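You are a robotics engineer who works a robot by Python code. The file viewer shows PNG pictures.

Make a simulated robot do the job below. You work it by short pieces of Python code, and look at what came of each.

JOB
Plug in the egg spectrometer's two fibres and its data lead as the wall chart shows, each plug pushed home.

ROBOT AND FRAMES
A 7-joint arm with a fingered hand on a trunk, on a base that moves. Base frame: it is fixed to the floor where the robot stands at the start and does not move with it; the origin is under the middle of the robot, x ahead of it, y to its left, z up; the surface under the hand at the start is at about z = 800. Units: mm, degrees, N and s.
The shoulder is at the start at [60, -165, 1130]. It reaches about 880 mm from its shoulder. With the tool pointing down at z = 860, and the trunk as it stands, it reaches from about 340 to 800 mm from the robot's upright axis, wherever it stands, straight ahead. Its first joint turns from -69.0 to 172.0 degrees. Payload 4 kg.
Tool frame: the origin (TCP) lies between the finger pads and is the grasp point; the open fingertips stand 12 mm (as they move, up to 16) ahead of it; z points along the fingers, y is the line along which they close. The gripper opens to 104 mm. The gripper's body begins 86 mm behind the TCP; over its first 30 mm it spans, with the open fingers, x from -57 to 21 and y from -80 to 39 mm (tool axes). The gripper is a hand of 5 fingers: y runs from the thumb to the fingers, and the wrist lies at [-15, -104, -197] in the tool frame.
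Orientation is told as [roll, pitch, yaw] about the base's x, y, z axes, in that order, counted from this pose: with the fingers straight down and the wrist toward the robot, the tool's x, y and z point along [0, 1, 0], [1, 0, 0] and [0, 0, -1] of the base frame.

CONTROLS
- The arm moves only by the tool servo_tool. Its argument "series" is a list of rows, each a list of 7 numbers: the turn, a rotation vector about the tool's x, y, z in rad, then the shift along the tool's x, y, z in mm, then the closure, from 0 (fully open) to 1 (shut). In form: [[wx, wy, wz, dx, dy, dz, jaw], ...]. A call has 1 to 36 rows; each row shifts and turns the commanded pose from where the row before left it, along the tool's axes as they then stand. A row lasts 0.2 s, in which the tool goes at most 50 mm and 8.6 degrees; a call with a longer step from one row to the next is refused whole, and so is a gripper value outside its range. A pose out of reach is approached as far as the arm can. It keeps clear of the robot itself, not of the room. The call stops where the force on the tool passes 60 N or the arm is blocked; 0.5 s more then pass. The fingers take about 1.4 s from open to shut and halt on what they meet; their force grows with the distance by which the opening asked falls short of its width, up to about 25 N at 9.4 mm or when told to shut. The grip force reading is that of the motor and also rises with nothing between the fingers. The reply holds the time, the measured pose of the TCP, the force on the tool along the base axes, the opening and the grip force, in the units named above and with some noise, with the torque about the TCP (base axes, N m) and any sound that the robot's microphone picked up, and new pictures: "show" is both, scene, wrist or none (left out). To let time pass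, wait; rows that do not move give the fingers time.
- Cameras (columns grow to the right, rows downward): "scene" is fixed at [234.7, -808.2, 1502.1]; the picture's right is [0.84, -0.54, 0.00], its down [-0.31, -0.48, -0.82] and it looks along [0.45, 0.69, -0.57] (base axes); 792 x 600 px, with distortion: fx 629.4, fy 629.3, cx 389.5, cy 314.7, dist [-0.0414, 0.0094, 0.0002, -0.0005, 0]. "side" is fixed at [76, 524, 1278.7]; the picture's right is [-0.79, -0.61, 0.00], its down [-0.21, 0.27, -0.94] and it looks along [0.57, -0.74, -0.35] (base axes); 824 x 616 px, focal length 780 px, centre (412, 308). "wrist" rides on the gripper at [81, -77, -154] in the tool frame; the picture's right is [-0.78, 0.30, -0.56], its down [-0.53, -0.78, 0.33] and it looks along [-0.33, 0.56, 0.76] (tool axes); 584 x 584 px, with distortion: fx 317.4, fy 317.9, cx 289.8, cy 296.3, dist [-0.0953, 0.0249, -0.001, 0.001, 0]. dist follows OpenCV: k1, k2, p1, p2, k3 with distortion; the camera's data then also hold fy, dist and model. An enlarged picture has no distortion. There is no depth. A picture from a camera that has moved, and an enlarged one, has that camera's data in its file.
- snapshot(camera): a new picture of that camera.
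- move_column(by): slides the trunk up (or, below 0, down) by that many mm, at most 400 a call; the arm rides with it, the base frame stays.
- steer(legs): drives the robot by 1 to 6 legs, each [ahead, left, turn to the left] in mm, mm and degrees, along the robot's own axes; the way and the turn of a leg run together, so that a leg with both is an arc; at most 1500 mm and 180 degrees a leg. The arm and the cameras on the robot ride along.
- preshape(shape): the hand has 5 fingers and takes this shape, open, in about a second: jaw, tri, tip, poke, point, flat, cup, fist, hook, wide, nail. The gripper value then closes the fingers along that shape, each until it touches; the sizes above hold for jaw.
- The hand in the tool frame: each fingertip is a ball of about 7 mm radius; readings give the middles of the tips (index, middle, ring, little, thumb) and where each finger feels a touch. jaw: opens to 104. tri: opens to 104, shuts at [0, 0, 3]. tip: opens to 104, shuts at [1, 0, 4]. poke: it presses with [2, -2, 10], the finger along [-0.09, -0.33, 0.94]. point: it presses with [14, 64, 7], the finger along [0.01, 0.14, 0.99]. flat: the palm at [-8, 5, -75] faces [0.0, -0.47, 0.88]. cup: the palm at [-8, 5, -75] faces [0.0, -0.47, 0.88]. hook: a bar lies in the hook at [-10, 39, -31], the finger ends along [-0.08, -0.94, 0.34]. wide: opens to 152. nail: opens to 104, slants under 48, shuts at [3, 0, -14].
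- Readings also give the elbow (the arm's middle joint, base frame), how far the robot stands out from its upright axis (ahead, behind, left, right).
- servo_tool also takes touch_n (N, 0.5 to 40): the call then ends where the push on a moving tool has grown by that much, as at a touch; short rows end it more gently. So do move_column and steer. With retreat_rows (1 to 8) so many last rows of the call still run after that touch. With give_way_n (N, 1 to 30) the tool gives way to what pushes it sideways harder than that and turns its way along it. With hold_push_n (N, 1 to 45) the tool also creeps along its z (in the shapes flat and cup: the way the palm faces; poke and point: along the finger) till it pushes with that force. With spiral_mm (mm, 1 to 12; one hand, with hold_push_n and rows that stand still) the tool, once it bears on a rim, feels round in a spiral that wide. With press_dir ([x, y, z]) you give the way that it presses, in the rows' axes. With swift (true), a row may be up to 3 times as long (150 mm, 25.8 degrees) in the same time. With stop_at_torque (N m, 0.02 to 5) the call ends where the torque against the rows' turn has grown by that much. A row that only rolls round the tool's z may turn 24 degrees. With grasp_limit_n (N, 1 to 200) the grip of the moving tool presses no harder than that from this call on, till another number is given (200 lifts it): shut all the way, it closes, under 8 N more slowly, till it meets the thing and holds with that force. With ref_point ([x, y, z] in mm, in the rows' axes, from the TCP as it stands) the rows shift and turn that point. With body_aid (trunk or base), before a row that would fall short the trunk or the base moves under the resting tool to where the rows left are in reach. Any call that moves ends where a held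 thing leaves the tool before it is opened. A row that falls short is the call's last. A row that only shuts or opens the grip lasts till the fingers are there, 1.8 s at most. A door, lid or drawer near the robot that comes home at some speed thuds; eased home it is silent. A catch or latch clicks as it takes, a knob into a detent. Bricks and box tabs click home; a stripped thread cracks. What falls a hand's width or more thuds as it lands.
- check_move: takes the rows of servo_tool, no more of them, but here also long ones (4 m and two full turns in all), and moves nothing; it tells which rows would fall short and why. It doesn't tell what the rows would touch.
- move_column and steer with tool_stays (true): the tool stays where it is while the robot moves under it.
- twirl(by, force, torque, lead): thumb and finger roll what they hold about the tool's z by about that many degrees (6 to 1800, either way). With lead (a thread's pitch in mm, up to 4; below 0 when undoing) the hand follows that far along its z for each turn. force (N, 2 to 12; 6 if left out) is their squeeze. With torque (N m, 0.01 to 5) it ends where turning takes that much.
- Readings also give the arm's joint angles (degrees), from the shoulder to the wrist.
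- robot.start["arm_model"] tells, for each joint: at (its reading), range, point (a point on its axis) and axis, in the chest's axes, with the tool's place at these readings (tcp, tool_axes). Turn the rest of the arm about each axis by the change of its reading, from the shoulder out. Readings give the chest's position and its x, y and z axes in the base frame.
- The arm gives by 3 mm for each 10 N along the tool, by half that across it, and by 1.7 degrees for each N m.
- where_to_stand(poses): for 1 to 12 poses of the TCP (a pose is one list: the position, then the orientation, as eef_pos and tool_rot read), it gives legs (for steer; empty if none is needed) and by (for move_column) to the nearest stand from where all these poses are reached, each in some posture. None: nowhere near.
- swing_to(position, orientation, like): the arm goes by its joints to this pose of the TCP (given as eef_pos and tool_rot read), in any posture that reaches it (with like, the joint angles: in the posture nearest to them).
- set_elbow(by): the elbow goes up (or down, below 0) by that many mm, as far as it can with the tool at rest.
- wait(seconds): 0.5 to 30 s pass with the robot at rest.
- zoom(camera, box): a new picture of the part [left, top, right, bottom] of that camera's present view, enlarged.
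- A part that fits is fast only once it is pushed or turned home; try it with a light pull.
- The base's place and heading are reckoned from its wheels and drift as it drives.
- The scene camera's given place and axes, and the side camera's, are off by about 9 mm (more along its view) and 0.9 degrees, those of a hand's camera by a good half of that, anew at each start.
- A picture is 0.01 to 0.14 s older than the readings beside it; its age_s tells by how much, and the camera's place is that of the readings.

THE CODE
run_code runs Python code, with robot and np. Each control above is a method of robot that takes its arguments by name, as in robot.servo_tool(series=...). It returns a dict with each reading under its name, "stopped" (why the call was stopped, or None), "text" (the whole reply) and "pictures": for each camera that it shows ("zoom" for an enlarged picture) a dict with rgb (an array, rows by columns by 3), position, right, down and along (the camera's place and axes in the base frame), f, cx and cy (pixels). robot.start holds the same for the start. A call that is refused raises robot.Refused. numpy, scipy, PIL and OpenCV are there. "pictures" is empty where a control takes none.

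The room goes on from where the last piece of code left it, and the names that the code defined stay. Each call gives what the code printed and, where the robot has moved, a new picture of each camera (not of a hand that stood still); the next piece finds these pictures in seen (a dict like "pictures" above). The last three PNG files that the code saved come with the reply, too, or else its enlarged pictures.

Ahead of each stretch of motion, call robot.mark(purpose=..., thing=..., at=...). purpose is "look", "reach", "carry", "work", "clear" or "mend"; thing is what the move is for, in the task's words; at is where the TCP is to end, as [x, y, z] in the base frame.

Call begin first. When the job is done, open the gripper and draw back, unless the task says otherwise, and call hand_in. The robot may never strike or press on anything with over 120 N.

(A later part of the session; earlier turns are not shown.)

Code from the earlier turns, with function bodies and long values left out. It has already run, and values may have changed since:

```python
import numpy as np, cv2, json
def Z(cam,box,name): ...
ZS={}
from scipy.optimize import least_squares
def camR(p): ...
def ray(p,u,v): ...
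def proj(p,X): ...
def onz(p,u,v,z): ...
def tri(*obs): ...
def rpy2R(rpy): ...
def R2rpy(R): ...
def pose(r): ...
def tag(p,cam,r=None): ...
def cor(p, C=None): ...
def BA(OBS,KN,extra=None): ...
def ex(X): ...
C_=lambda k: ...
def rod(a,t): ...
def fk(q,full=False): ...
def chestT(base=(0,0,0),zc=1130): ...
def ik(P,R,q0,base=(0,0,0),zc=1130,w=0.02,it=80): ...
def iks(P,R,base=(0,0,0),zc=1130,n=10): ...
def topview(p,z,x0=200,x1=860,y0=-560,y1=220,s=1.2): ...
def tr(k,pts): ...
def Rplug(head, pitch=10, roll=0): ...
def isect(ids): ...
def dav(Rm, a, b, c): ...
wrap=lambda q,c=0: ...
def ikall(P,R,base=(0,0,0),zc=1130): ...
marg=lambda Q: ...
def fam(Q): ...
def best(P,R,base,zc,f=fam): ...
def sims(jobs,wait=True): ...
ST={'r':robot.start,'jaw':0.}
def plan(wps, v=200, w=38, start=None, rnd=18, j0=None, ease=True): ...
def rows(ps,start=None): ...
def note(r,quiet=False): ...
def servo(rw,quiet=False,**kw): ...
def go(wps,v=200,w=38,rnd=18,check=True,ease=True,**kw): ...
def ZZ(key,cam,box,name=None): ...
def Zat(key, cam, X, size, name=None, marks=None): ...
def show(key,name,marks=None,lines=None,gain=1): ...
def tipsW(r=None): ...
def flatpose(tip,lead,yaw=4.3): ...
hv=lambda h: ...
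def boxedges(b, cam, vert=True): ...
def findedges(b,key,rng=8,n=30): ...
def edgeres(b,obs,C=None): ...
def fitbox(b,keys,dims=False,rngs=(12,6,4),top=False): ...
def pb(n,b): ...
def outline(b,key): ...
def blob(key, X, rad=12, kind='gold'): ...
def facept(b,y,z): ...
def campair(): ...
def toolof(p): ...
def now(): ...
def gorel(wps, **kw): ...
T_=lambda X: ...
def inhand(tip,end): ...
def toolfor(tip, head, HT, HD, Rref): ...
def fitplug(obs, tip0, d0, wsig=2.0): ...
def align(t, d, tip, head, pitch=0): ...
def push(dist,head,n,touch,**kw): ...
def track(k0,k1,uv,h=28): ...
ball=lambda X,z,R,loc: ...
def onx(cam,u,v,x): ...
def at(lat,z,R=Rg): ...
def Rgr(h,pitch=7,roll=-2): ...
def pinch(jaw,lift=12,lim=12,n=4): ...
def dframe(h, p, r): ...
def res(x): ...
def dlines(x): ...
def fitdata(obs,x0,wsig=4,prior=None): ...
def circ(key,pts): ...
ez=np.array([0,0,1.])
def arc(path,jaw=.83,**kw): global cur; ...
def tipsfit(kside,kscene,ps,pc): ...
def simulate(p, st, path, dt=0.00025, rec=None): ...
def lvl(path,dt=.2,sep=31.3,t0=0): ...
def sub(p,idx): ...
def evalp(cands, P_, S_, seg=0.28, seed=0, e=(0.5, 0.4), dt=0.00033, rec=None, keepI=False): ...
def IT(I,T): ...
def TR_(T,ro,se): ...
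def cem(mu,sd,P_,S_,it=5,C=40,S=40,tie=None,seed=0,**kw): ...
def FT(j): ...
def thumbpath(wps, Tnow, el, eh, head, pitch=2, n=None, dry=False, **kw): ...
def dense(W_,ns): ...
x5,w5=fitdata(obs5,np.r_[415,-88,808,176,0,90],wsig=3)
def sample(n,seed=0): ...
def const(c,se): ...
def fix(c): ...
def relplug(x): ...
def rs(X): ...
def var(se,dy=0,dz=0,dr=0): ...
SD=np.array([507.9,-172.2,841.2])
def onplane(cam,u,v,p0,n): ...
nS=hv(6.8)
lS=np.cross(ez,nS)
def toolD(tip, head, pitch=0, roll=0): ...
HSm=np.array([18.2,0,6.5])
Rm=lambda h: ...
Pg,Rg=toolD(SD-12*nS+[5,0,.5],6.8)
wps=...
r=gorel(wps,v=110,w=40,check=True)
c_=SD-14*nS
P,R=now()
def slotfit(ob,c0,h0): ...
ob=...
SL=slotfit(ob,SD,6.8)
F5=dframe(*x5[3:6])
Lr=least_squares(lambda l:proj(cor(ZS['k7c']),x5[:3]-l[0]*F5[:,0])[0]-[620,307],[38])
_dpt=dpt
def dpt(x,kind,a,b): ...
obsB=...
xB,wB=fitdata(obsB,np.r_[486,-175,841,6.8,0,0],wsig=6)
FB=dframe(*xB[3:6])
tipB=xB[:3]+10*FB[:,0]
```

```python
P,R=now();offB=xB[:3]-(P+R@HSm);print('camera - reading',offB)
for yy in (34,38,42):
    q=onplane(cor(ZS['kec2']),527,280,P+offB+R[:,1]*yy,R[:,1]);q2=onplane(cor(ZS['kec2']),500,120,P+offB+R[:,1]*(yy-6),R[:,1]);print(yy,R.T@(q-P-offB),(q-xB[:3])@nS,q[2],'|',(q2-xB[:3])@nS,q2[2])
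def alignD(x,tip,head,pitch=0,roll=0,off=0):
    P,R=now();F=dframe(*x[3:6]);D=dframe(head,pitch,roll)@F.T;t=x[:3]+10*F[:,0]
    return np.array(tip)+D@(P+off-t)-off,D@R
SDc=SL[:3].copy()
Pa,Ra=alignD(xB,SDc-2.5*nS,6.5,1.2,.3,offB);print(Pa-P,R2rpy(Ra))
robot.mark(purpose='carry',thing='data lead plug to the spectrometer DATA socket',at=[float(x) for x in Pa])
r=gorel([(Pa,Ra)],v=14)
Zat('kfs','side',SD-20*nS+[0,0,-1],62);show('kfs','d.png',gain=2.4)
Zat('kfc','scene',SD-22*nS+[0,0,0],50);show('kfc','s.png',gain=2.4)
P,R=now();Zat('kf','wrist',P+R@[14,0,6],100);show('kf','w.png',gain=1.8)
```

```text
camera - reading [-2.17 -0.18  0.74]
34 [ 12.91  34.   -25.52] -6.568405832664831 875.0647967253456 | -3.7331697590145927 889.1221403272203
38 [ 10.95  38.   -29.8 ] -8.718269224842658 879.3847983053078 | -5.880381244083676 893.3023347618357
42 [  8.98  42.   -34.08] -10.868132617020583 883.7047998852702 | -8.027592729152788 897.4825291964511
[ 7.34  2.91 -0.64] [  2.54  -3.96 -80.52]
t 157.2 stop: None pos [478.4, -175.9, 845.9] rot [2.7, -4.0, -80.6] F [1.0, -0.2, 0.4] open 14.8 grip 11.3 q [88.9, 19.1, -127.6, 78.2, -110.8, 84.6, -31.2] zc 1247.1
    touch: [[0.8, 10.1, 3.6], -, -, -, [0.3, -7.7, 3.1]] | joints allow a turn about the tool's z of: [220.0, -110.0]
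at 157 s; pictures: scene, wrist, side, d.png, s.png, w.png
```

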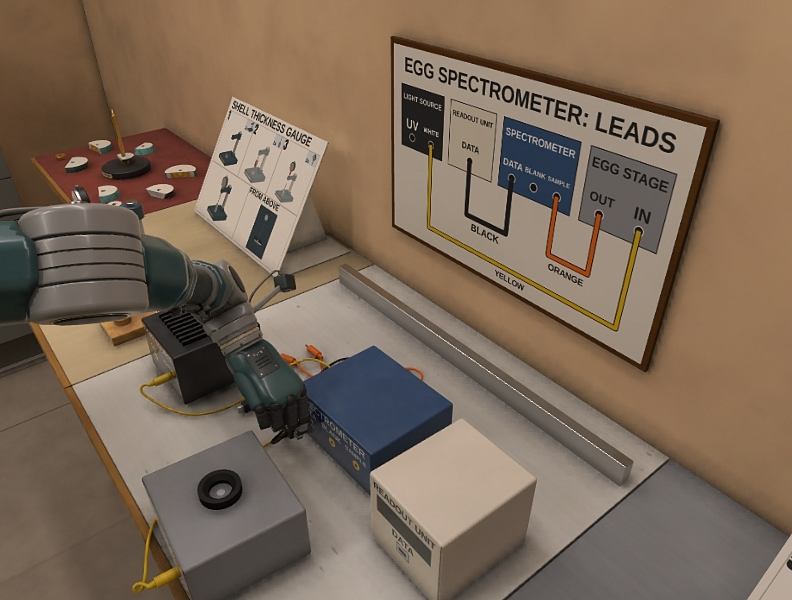

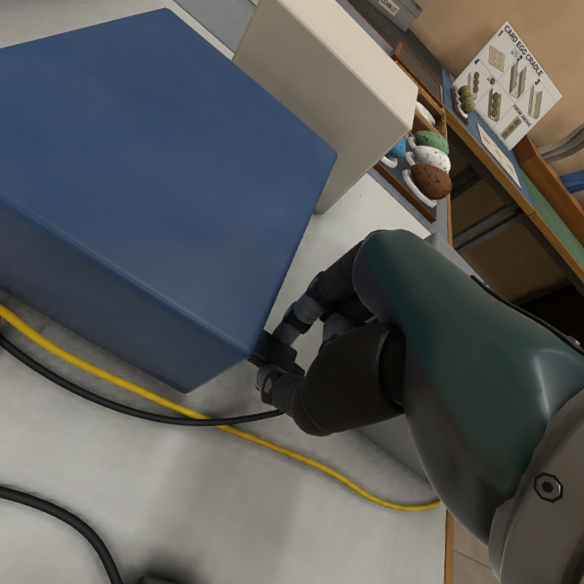

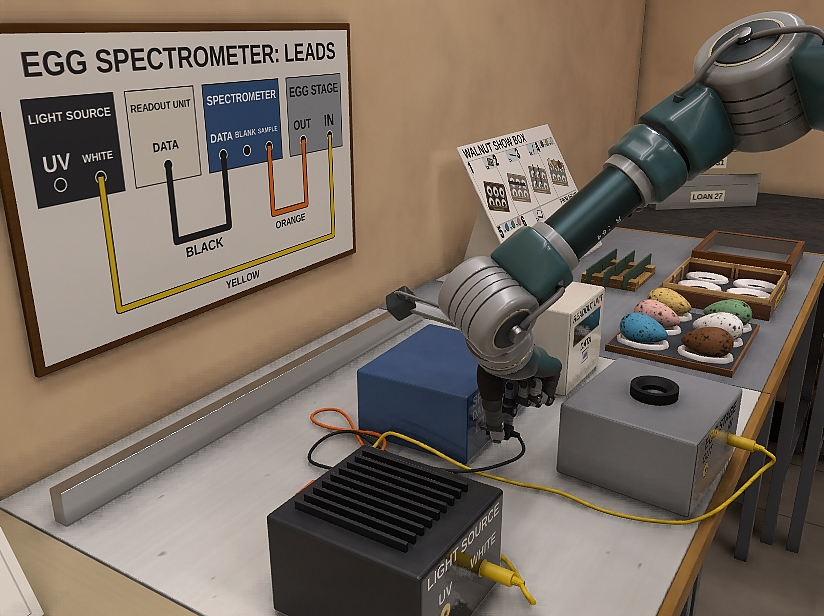

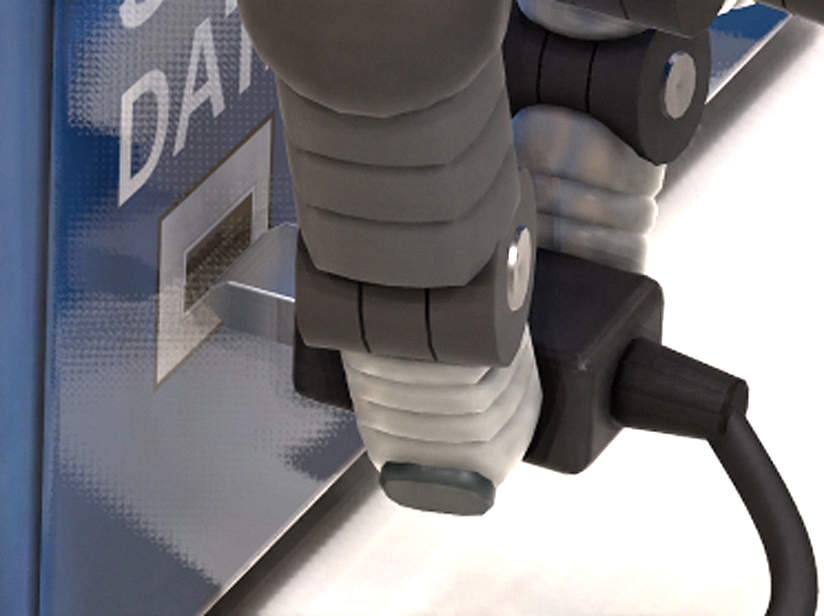

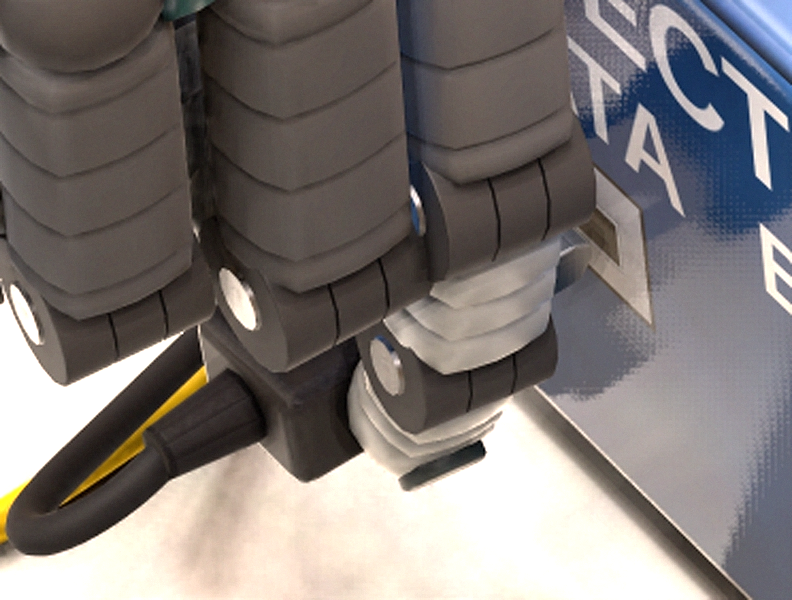

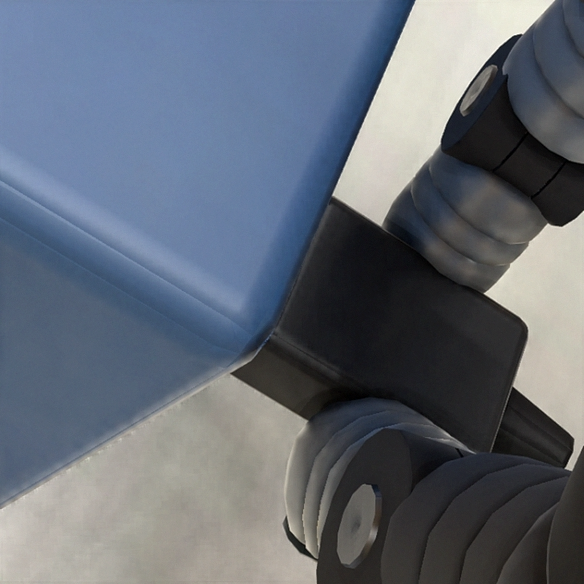

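```python
obsC=[('kfs','s1',1,1,230,282),('kfs','s1',1,-1,228,330),('kfs','s1',-1,1,289,224),('kfs','b0',1,-1,292,395),('kfs','b1',1,1,585,365),('kfs','b1',-1,1,664,282),('kfs','b1',1,-1,577,478),('kfs','sr',0,0,731,409),
('kfc','s1',-1,1,571,250),('kfc','s1',-1,-1,577,282),('kfc','b1',-1,1,290,414),('kfc','b1',-1,-1,304,486),('kfc','sr',0,0,160,454)]
D=dframe(6.5,1.2,.3)
xC,wC=fitdata(obsC,np.r_[495,-174,841,6.5,1.2,.3],prior=lambda x:(x[3:6]-[6.5,1.2,.3])/.4)
FC=dframe(*xC[3:6]);print('tip - slot (along, left, up)',np.array([nS,lS,ez])@(xC[:3]+10*FC[:,0]-SDc))
show('kfs','d.png',lines=dlines(xC),gain=2);show('kfc','s.png',lines=dlines(xC),gain=2)
```

```text
shoulder [ 496.23 -173.08  840.14] head,pitch,roll [6.92 0.8  0.14] +- [0.07 0.11 0.09 0.22 0.19 0.36] wrist shift [0. 0. 0.] rms 1.07 max 2.9
tip - slot (along, left, up) [-1.51  0.65 -0.93]
at 157 s; pictures: d.png, s.png
```

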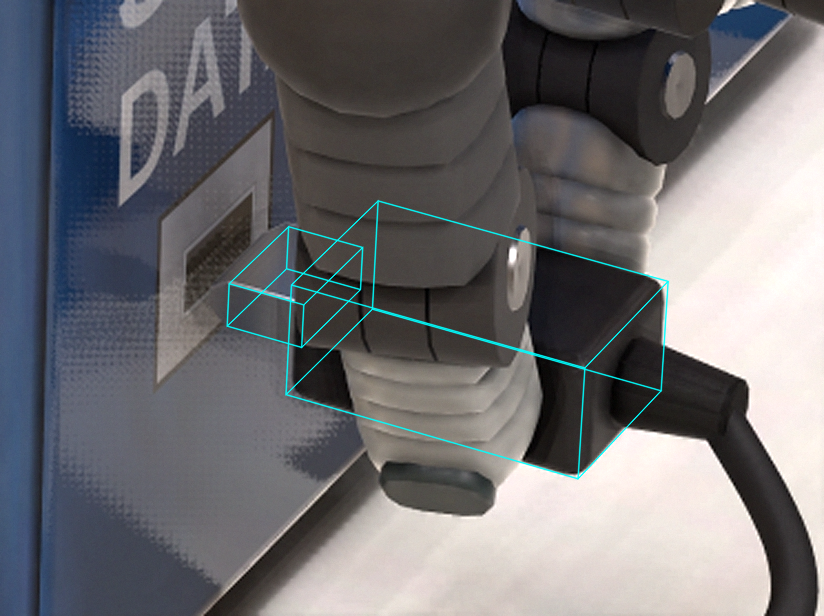

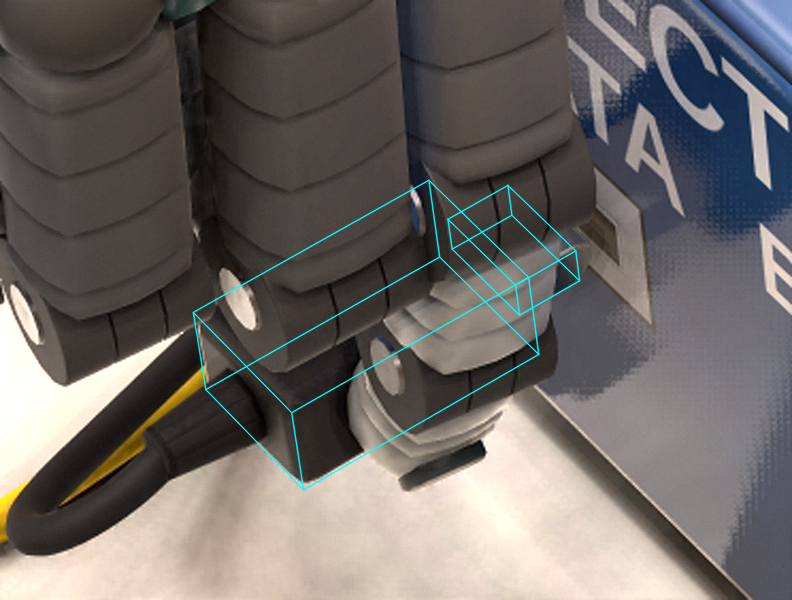

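```python
P,R=now();robot.mark(purpose='work',thing='data lead plug into the spectrometer DATA socket',at=[float(x) for x in P+11.5*nS])
rw=[[0,0,0,*(R.T@(.9*ez-.5*lS+.3*nS)),1.]]+[[0,0,0,*(R.T@nS*1.45),1.]]*10
r=servo(rw,touch_n=14,grasp_limit_n=15);print('moved',np.array([nS,lS,ez])@(now()[0]-P),r['fingertips'][0],r['fingertips'][4])
Zat('kgs','side',SD-20*nS+[0,0,-1],62);show('kgs','d.png',gain=2.4)
Zat('kgc','scene',SD-22*nS+[0,0,0],50);show('kgc','s.png',gain=2.4)
P,R=now();Zat('kg','wrist',P+R@[14,0,6],100);show('kg','w.png',gain=1.8)
```

```text
t 159.9 stop: None pos [492.6, -174.3, 845.8] rot [2.4, -4.1, -80.4] F [-3.4, -0.8, 0.9] open 13.1 grip 15.4 q [88.3, 17.8, -127.1, 74.3, -110.2, 84.1, -33.8] zc 1247.1
    touch: [[0.0, 11.1, 2.7], -, -, -, [4.2, -7.4, 1.3]] | joints allow a turn about the tool's z of: [80.0, -110.0]
moved [12.44  2.34  0.56] [0.5, 11.7, 3.4] [2.8, -8.8, 2.4]
at 160 s; pictures: scene, wrist, side, d.png, s.png, w.png
```

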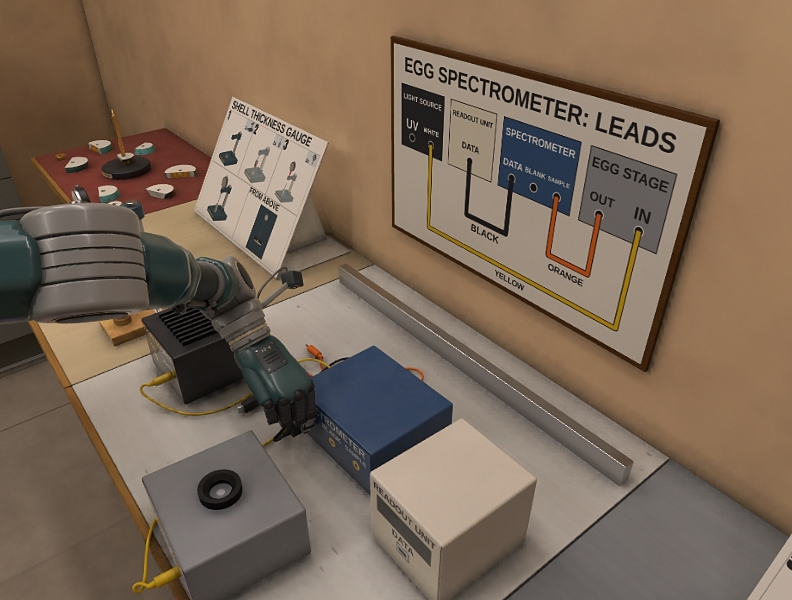

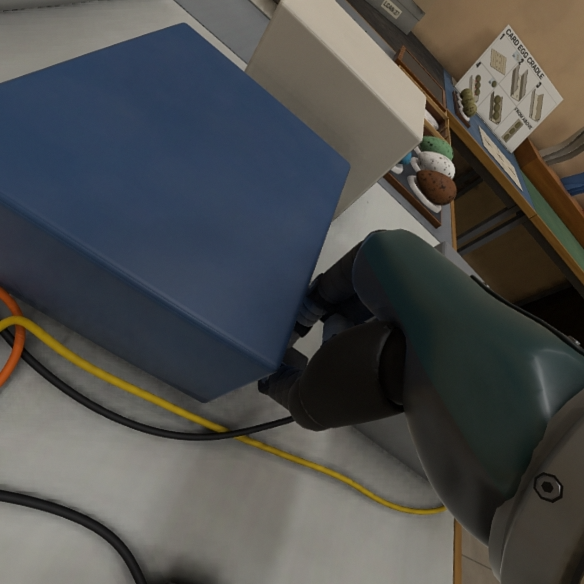

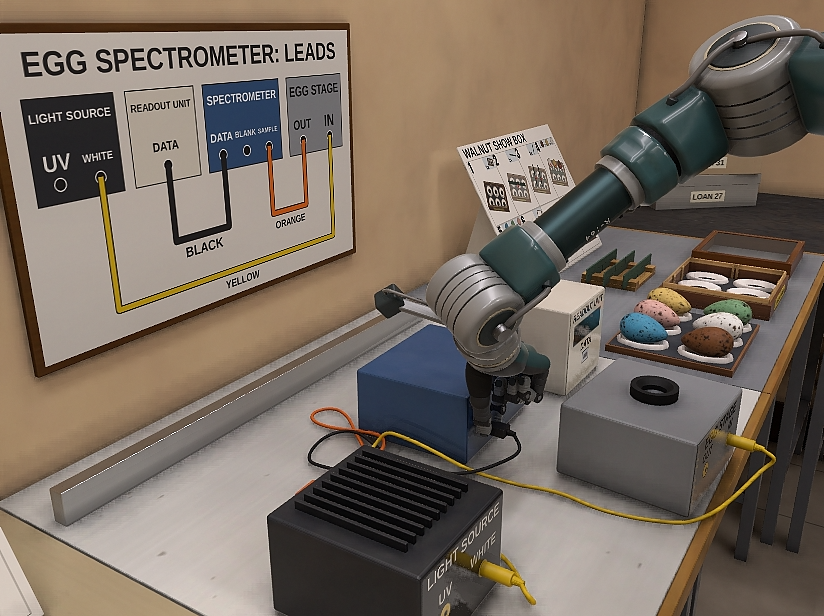

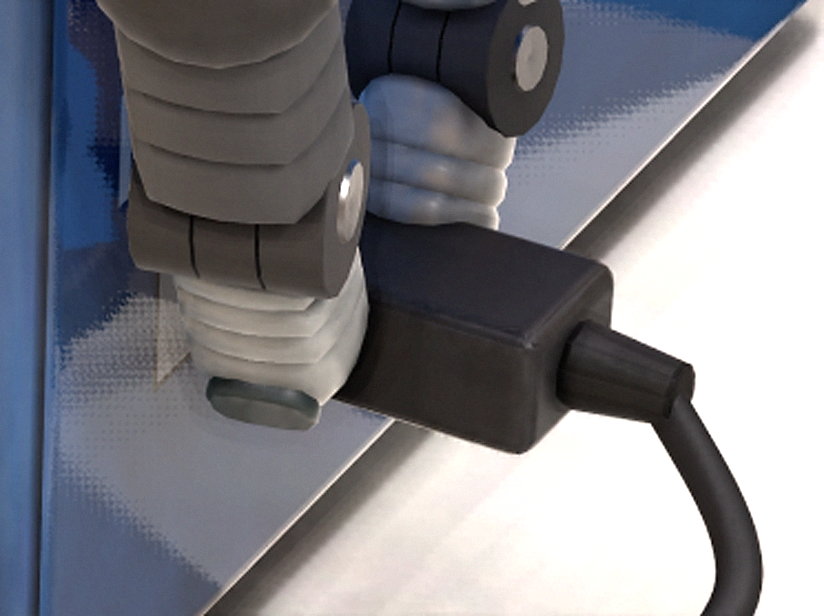

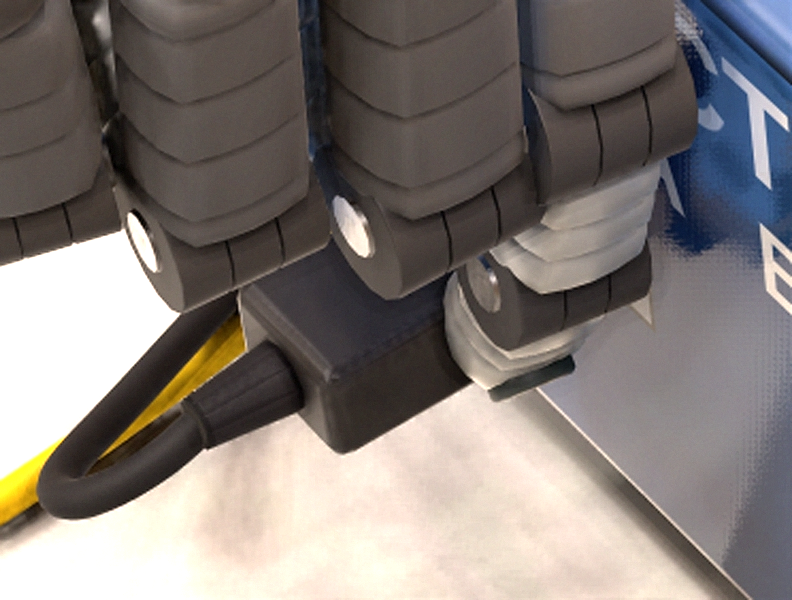

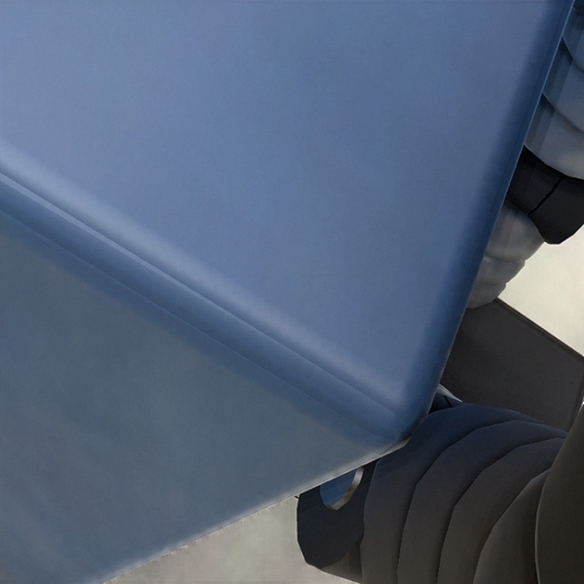

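```python
obsD=[('kgs','b1',1,1,533,342),('kgs','b1',-1,1,614,265),('kgs','b1',1,-1,526,456),('kgs','sr',0,0,680,391),
('kgc','b1',-1,1,329,380),('kgc','b1',-1,-1,343,457),('kgc','b1',1,1,238,285),('kgc','sr',0,0,197,424)]
xD,wD=fitdata(obsD,np.r_[500,-174,841,6.5,1.2,.3])
FD=dframe(*xD[3:6]);MS=np.array([nS,lS,ez]);print('tip - slot (along, left, up)',MS@(xD[:3]+10*FD[:,0]-SDc))
P,R=now();f=np.array(ST['r']['fingertips'])
for nm,v in (('index',f[0]),('thumb',f[4]),('ti',ST['r']['touch'][0]),('tt',ST['r']['touch'][4])): print(nm,FD.T@(P+R@np.array(v)+offB-xD[:3]))
print(ST['r']['text'])
# hinge pins, before and after
for nm,a,b in (('index DIP pin',(('kfs',679,86),('kfc',386,365)),(('kgs',531,58),('kgc',483,283))),):
    A1=tri(*[(cor(ZS[k]),u,v) for k,u,v in a]);B1_=tri(*[(cor(ZS[k]),u,v) for k,u,v in b]);print(nm,A1,B1_)
show('kgs','d.png',lines=dlines(xD),gain=2);show('kgc','s.png',lines=dlines(xD),gain=2)
```

```text
shoulder [ 501.17 -172.22  841.15] head,pitch,roll [6.95 1.4  1.17] +- [0.13 0.65 0.65 1.02 1.08 1.42] wrist shift [0. 0. 0.] rms 0.63 max 1.0
tip - slot (along, left, up) [3.5  0.92 0.19]
index [ -8.99 -11.03   4.09]
thumb [-7.68  9.57  3.3 ]
ti [ -9.53 -10.4    4.73]
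tt [-6.25  8.34  4.55]
time: 159.9
eef_pos: [492.6, -174.3, 845.8]
tool_rot: [2.4, -4.1, -80.4]
ft_force: [-3.4, -0.8, 0.9]
wrist_torque: [-0.03, -0.08, 0.01]
opening: 13.1
finger_force: 15.4
shape: tip
fingertips: [[0.5, 11.7, 3.4], [-8.4, -2.4, -58.0], [-24.7, -6.0, -65.4], [-37.3, -5.8, -69.6], [2.8, -8.8, 2.4]]
touch: [[0.0, 11.1, 2.7], -, -, -, [4.2, -7.4, 1.3]]
joint angles: [88.3, 17.8, -127.1, 74.3, -110.2, 84.1, -33.8]
elbow: [280.6, -257.5, 1225.4]
joints allow a turn about the tool's z of: [80.0, -110.0]
trunk travel left (down, up): [-743.0, 167.0]
robot x, y, heading: [-109.5, -1.5, -0.3]
stands out: [629.0, 240.0, 240.0, 337.0]
chest position: [-106.8, -2.2, 1247.1]
chest axes: [[1.0, -0.005, -0.0027], [0.005, 1.0, 0.0018], [0.0026, -0.0018, 1.0]]
index DIP pin (array([ 475.73, -196.41,  857.58]), [0.0, 0.0]) (array([ 488.29, -192.21,  858.12]), [0.0, 0.0])
at 160 s; pictures: d.png, s.png
```

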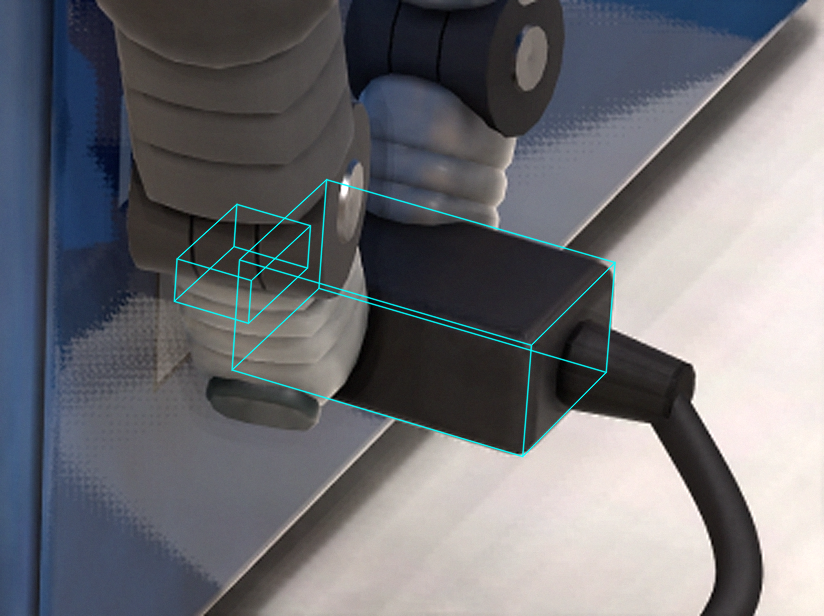

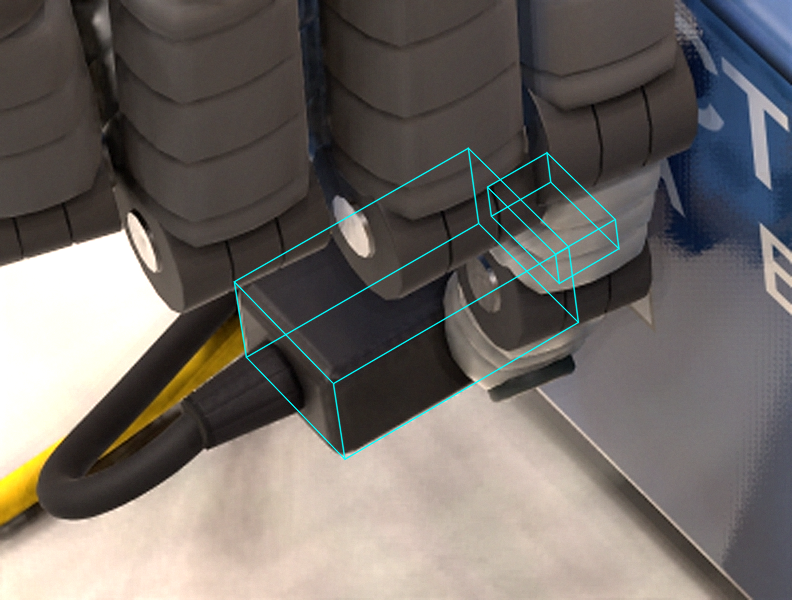

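```python
P,R=now();robot.mark(purpose='mend',thing='data lead plug (take it farther back)',at=[float(x) for x in P-11*nS])
rw=[[0,0,0,*(R.T@nS*-.6),1.]]*2+[[0,0,0,0,0,0,1.]]+[[0,0,0,*(R.T@(-2*nS-.1*ez)),1.]]*5
r=servo(rw,grasp_limit_n=2.5);print('moved',MS@(now()[0]-P),r['fingertips'][0],r['fingertips'][4])
Zat('khs','side',SD-20*nS+[0,0,-1],62);show('khs','d.png',gain=2.4)
Zat('khc','scene',SD-22*nS+[0,0,0],50);show('khc','s.png',gain=2.4)
P,R=now();Zat('kh','wrist',P+R@[14,0,6],100);show('kh','w.png',gain=1.8)
```

```text
t 162.1 stop: None pos [481.7, -175.2, 846.4] rot [2.7, -4.0, -80.4] F [0.6, 0.2, -0.2] open 10.1 grip 2.3 q [88.9, 18.9, -127.4, 77.4, -110.7, 84.6, -31.8] zc 1247.1
    touch: [[0.5, 8.6, 3.8], -, -, -, [1.0, -10.0, 2.8]] | joints allow a turn about the tool's z of: [230.0, -110.0]
moved [-10.13  -3.32   0.62] [1.4, 12.2, 3.9] [1.1, -12.1, 2.9]
at 167 s; pictures: scene, wrist, side, d.png, s.png, w.png
```

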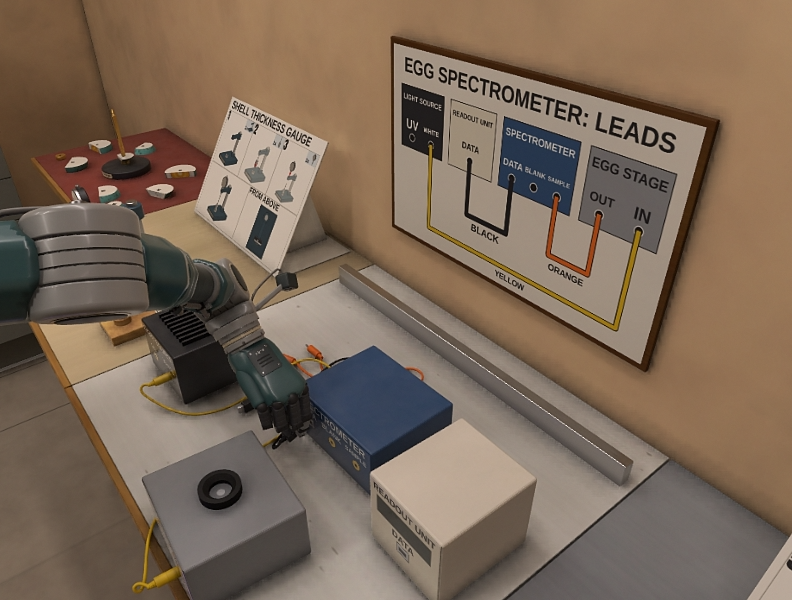

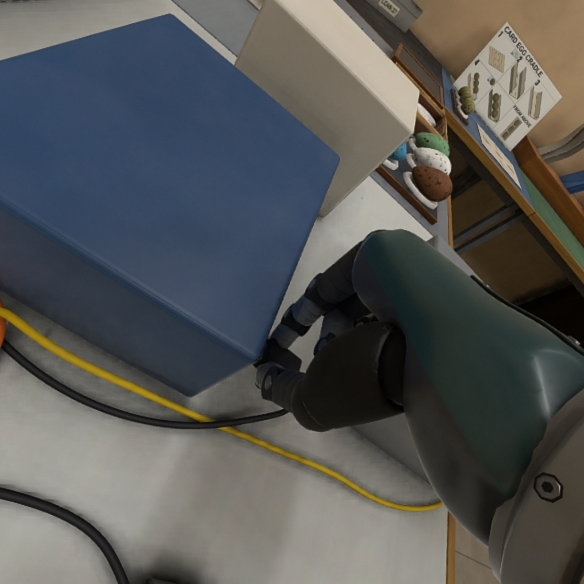

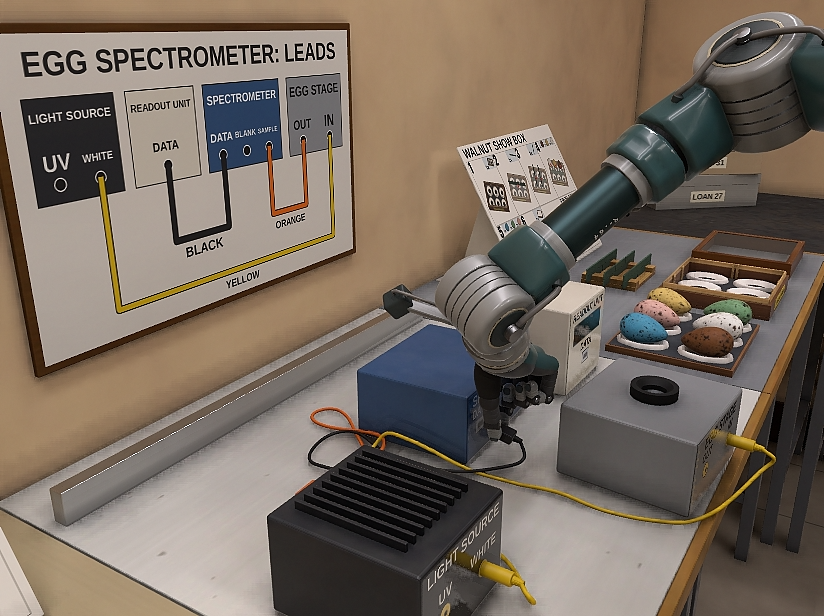

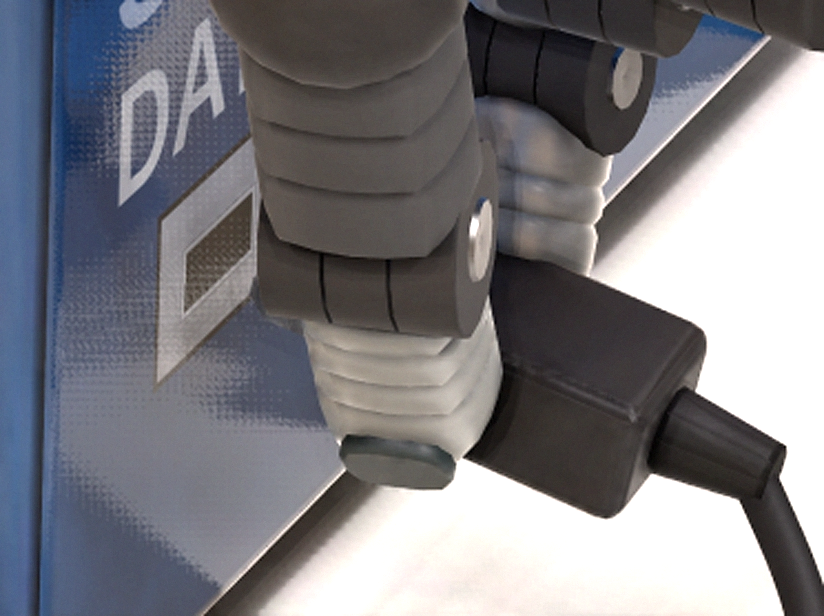

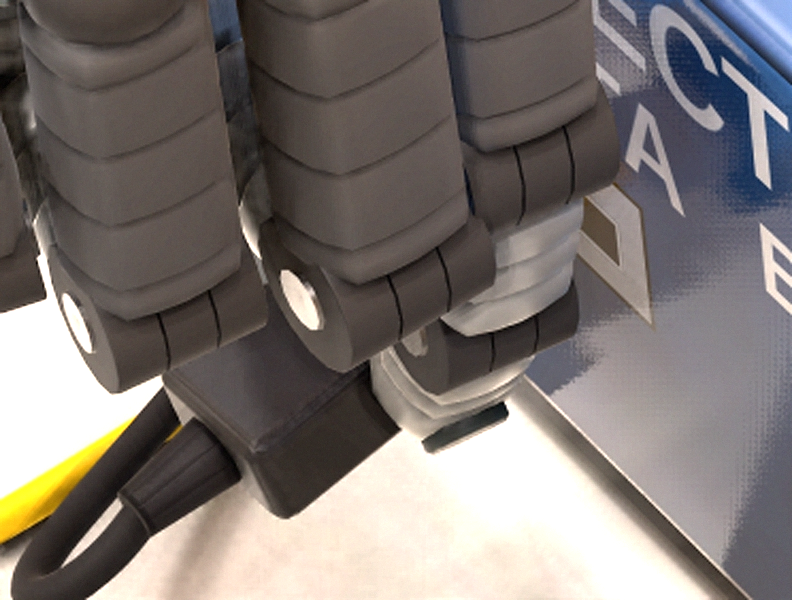

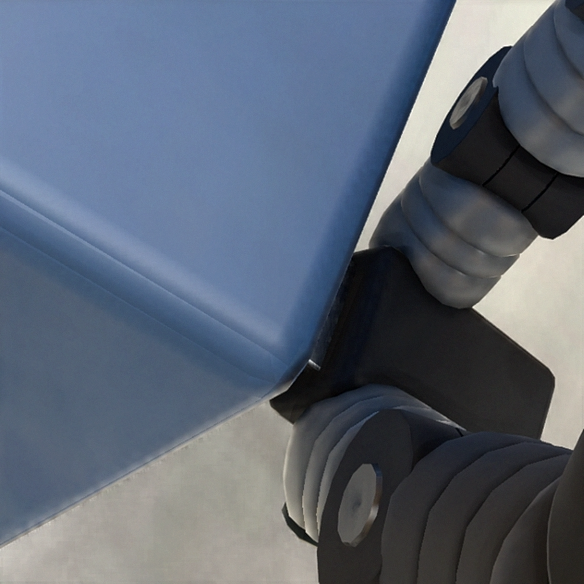

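```python
r=robot.snapshot(camera='wrist');print(r['text'])
Zat('kis','side',SD-20*nS+[0,0,-1],62);show('kis','d.png',gain=2.4)
P,R=now();Zat('ki','wrist',P+R@[14,0,6],100);show('ki','w.png',gain=2.5)
print(np.abs(ZS['kis']['rgb'].astype(float)-ZS['khs']['rgb']).mean())
obsE=[('khs','b1',1,1,641,414),('khs','b1',-1,1,711,333),('khs','b1',1,-1,614,523),('khs','sr',0,0,772,472),
('khc','b1',-1,1,250,452),('khc','b1',-1,-1,284,524),('khc','b1',1,1,160,375),('khc','sr',0,0,137,513),('kh','b1',-1,1,558,376),('kh','s0',1,1,322,366)]
xE,wE=fitdata(obsE,np.r_[490,-174,841,6.5,12,.3],wsig=2)
FE=dframe(*xE[3:6]);print('tip - slot',MS@(xE[:3]+10*FE[:,0]-SDc));f=np.array(ST['r']['fingertips'])
for nm,v in (('index',f[0]),('thumb',f[4])): print(nm,FE.T@(P+R@np.array(v)+offB-xE[:3]))
```

```text
taken
5.697956725717648
shoulder [ 491.92 -173.06  842.23] head,pitch,roll [ 8.85 12.2  -1.39] +- [0.17 0.41 0.57 0.64 0.97 1.29] wrist shift [ 1.33 -1.65 -0.68] rms 1.16 max 2.7
tip - slot [-6.02  1.5   3.14]
index [ -8.8  -14.88   4.28]
thumb [-9.55  9.43  4.29]
at 174 s; pictures: d.png, w.png
```

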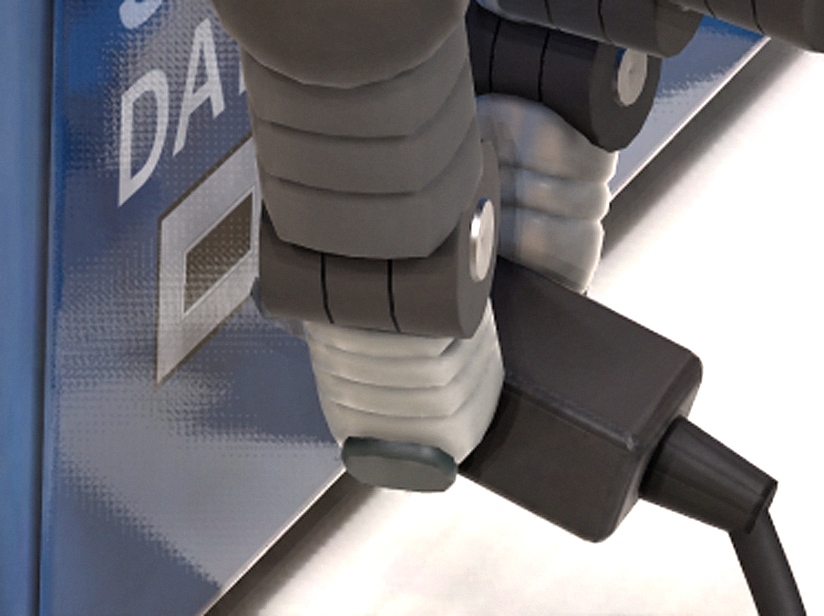

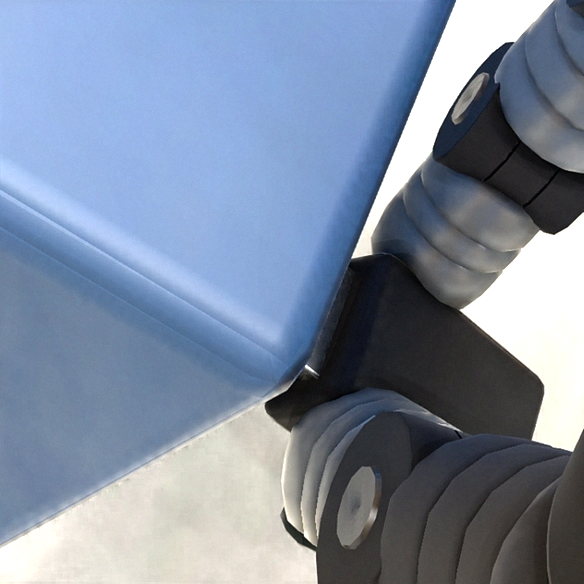

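```python
P,R=now();Rd=Rgr(5,2,-1)
robot.mark(purpose='mend',thing='data lead plug (set it down to take it better)',at=[452.,-98.,824.])
r=gorel([(P-6*nS+20*lS,R),(np.array([462,-118,842.]),Rd),(np.array([452,-98,824.]),Rd)],v=70,grasp_limit_n=3.5);print(r['fingertips'][0],r['fingertips'][4])
P,R=now();Zat('kj','wrist',P+R@[0,-15,10],260,'w.png')
Zat('kjc','scene',[450,-75,808],130,'s.png');Zat('kjs','side',[450,-100,812],140,'d.png')
```

```text
t 180.4 stop: None pos [450.4, -98.0, 823.1] rot [2.2, -1.0, -84.7] F [0.5, 0.4, 0.4] open 9.2 grip 3.4 q [82.1, 12.4, -120.1, 75.0, -109.9, 90.4, -24.4] zc 1248.5
    touch: [[-0.1, 8.4, 4.5], -, -, -, [0.8, -10.2, 2.5]] | joints allow a turn about the tool's z of: [210.0, -140.0]
[-0.1, 12.9, 4.0] [1.1, -12.1, 2.9]
at 181 s; pictures: scene, wrist, side, w.png, s.png, d.png
```

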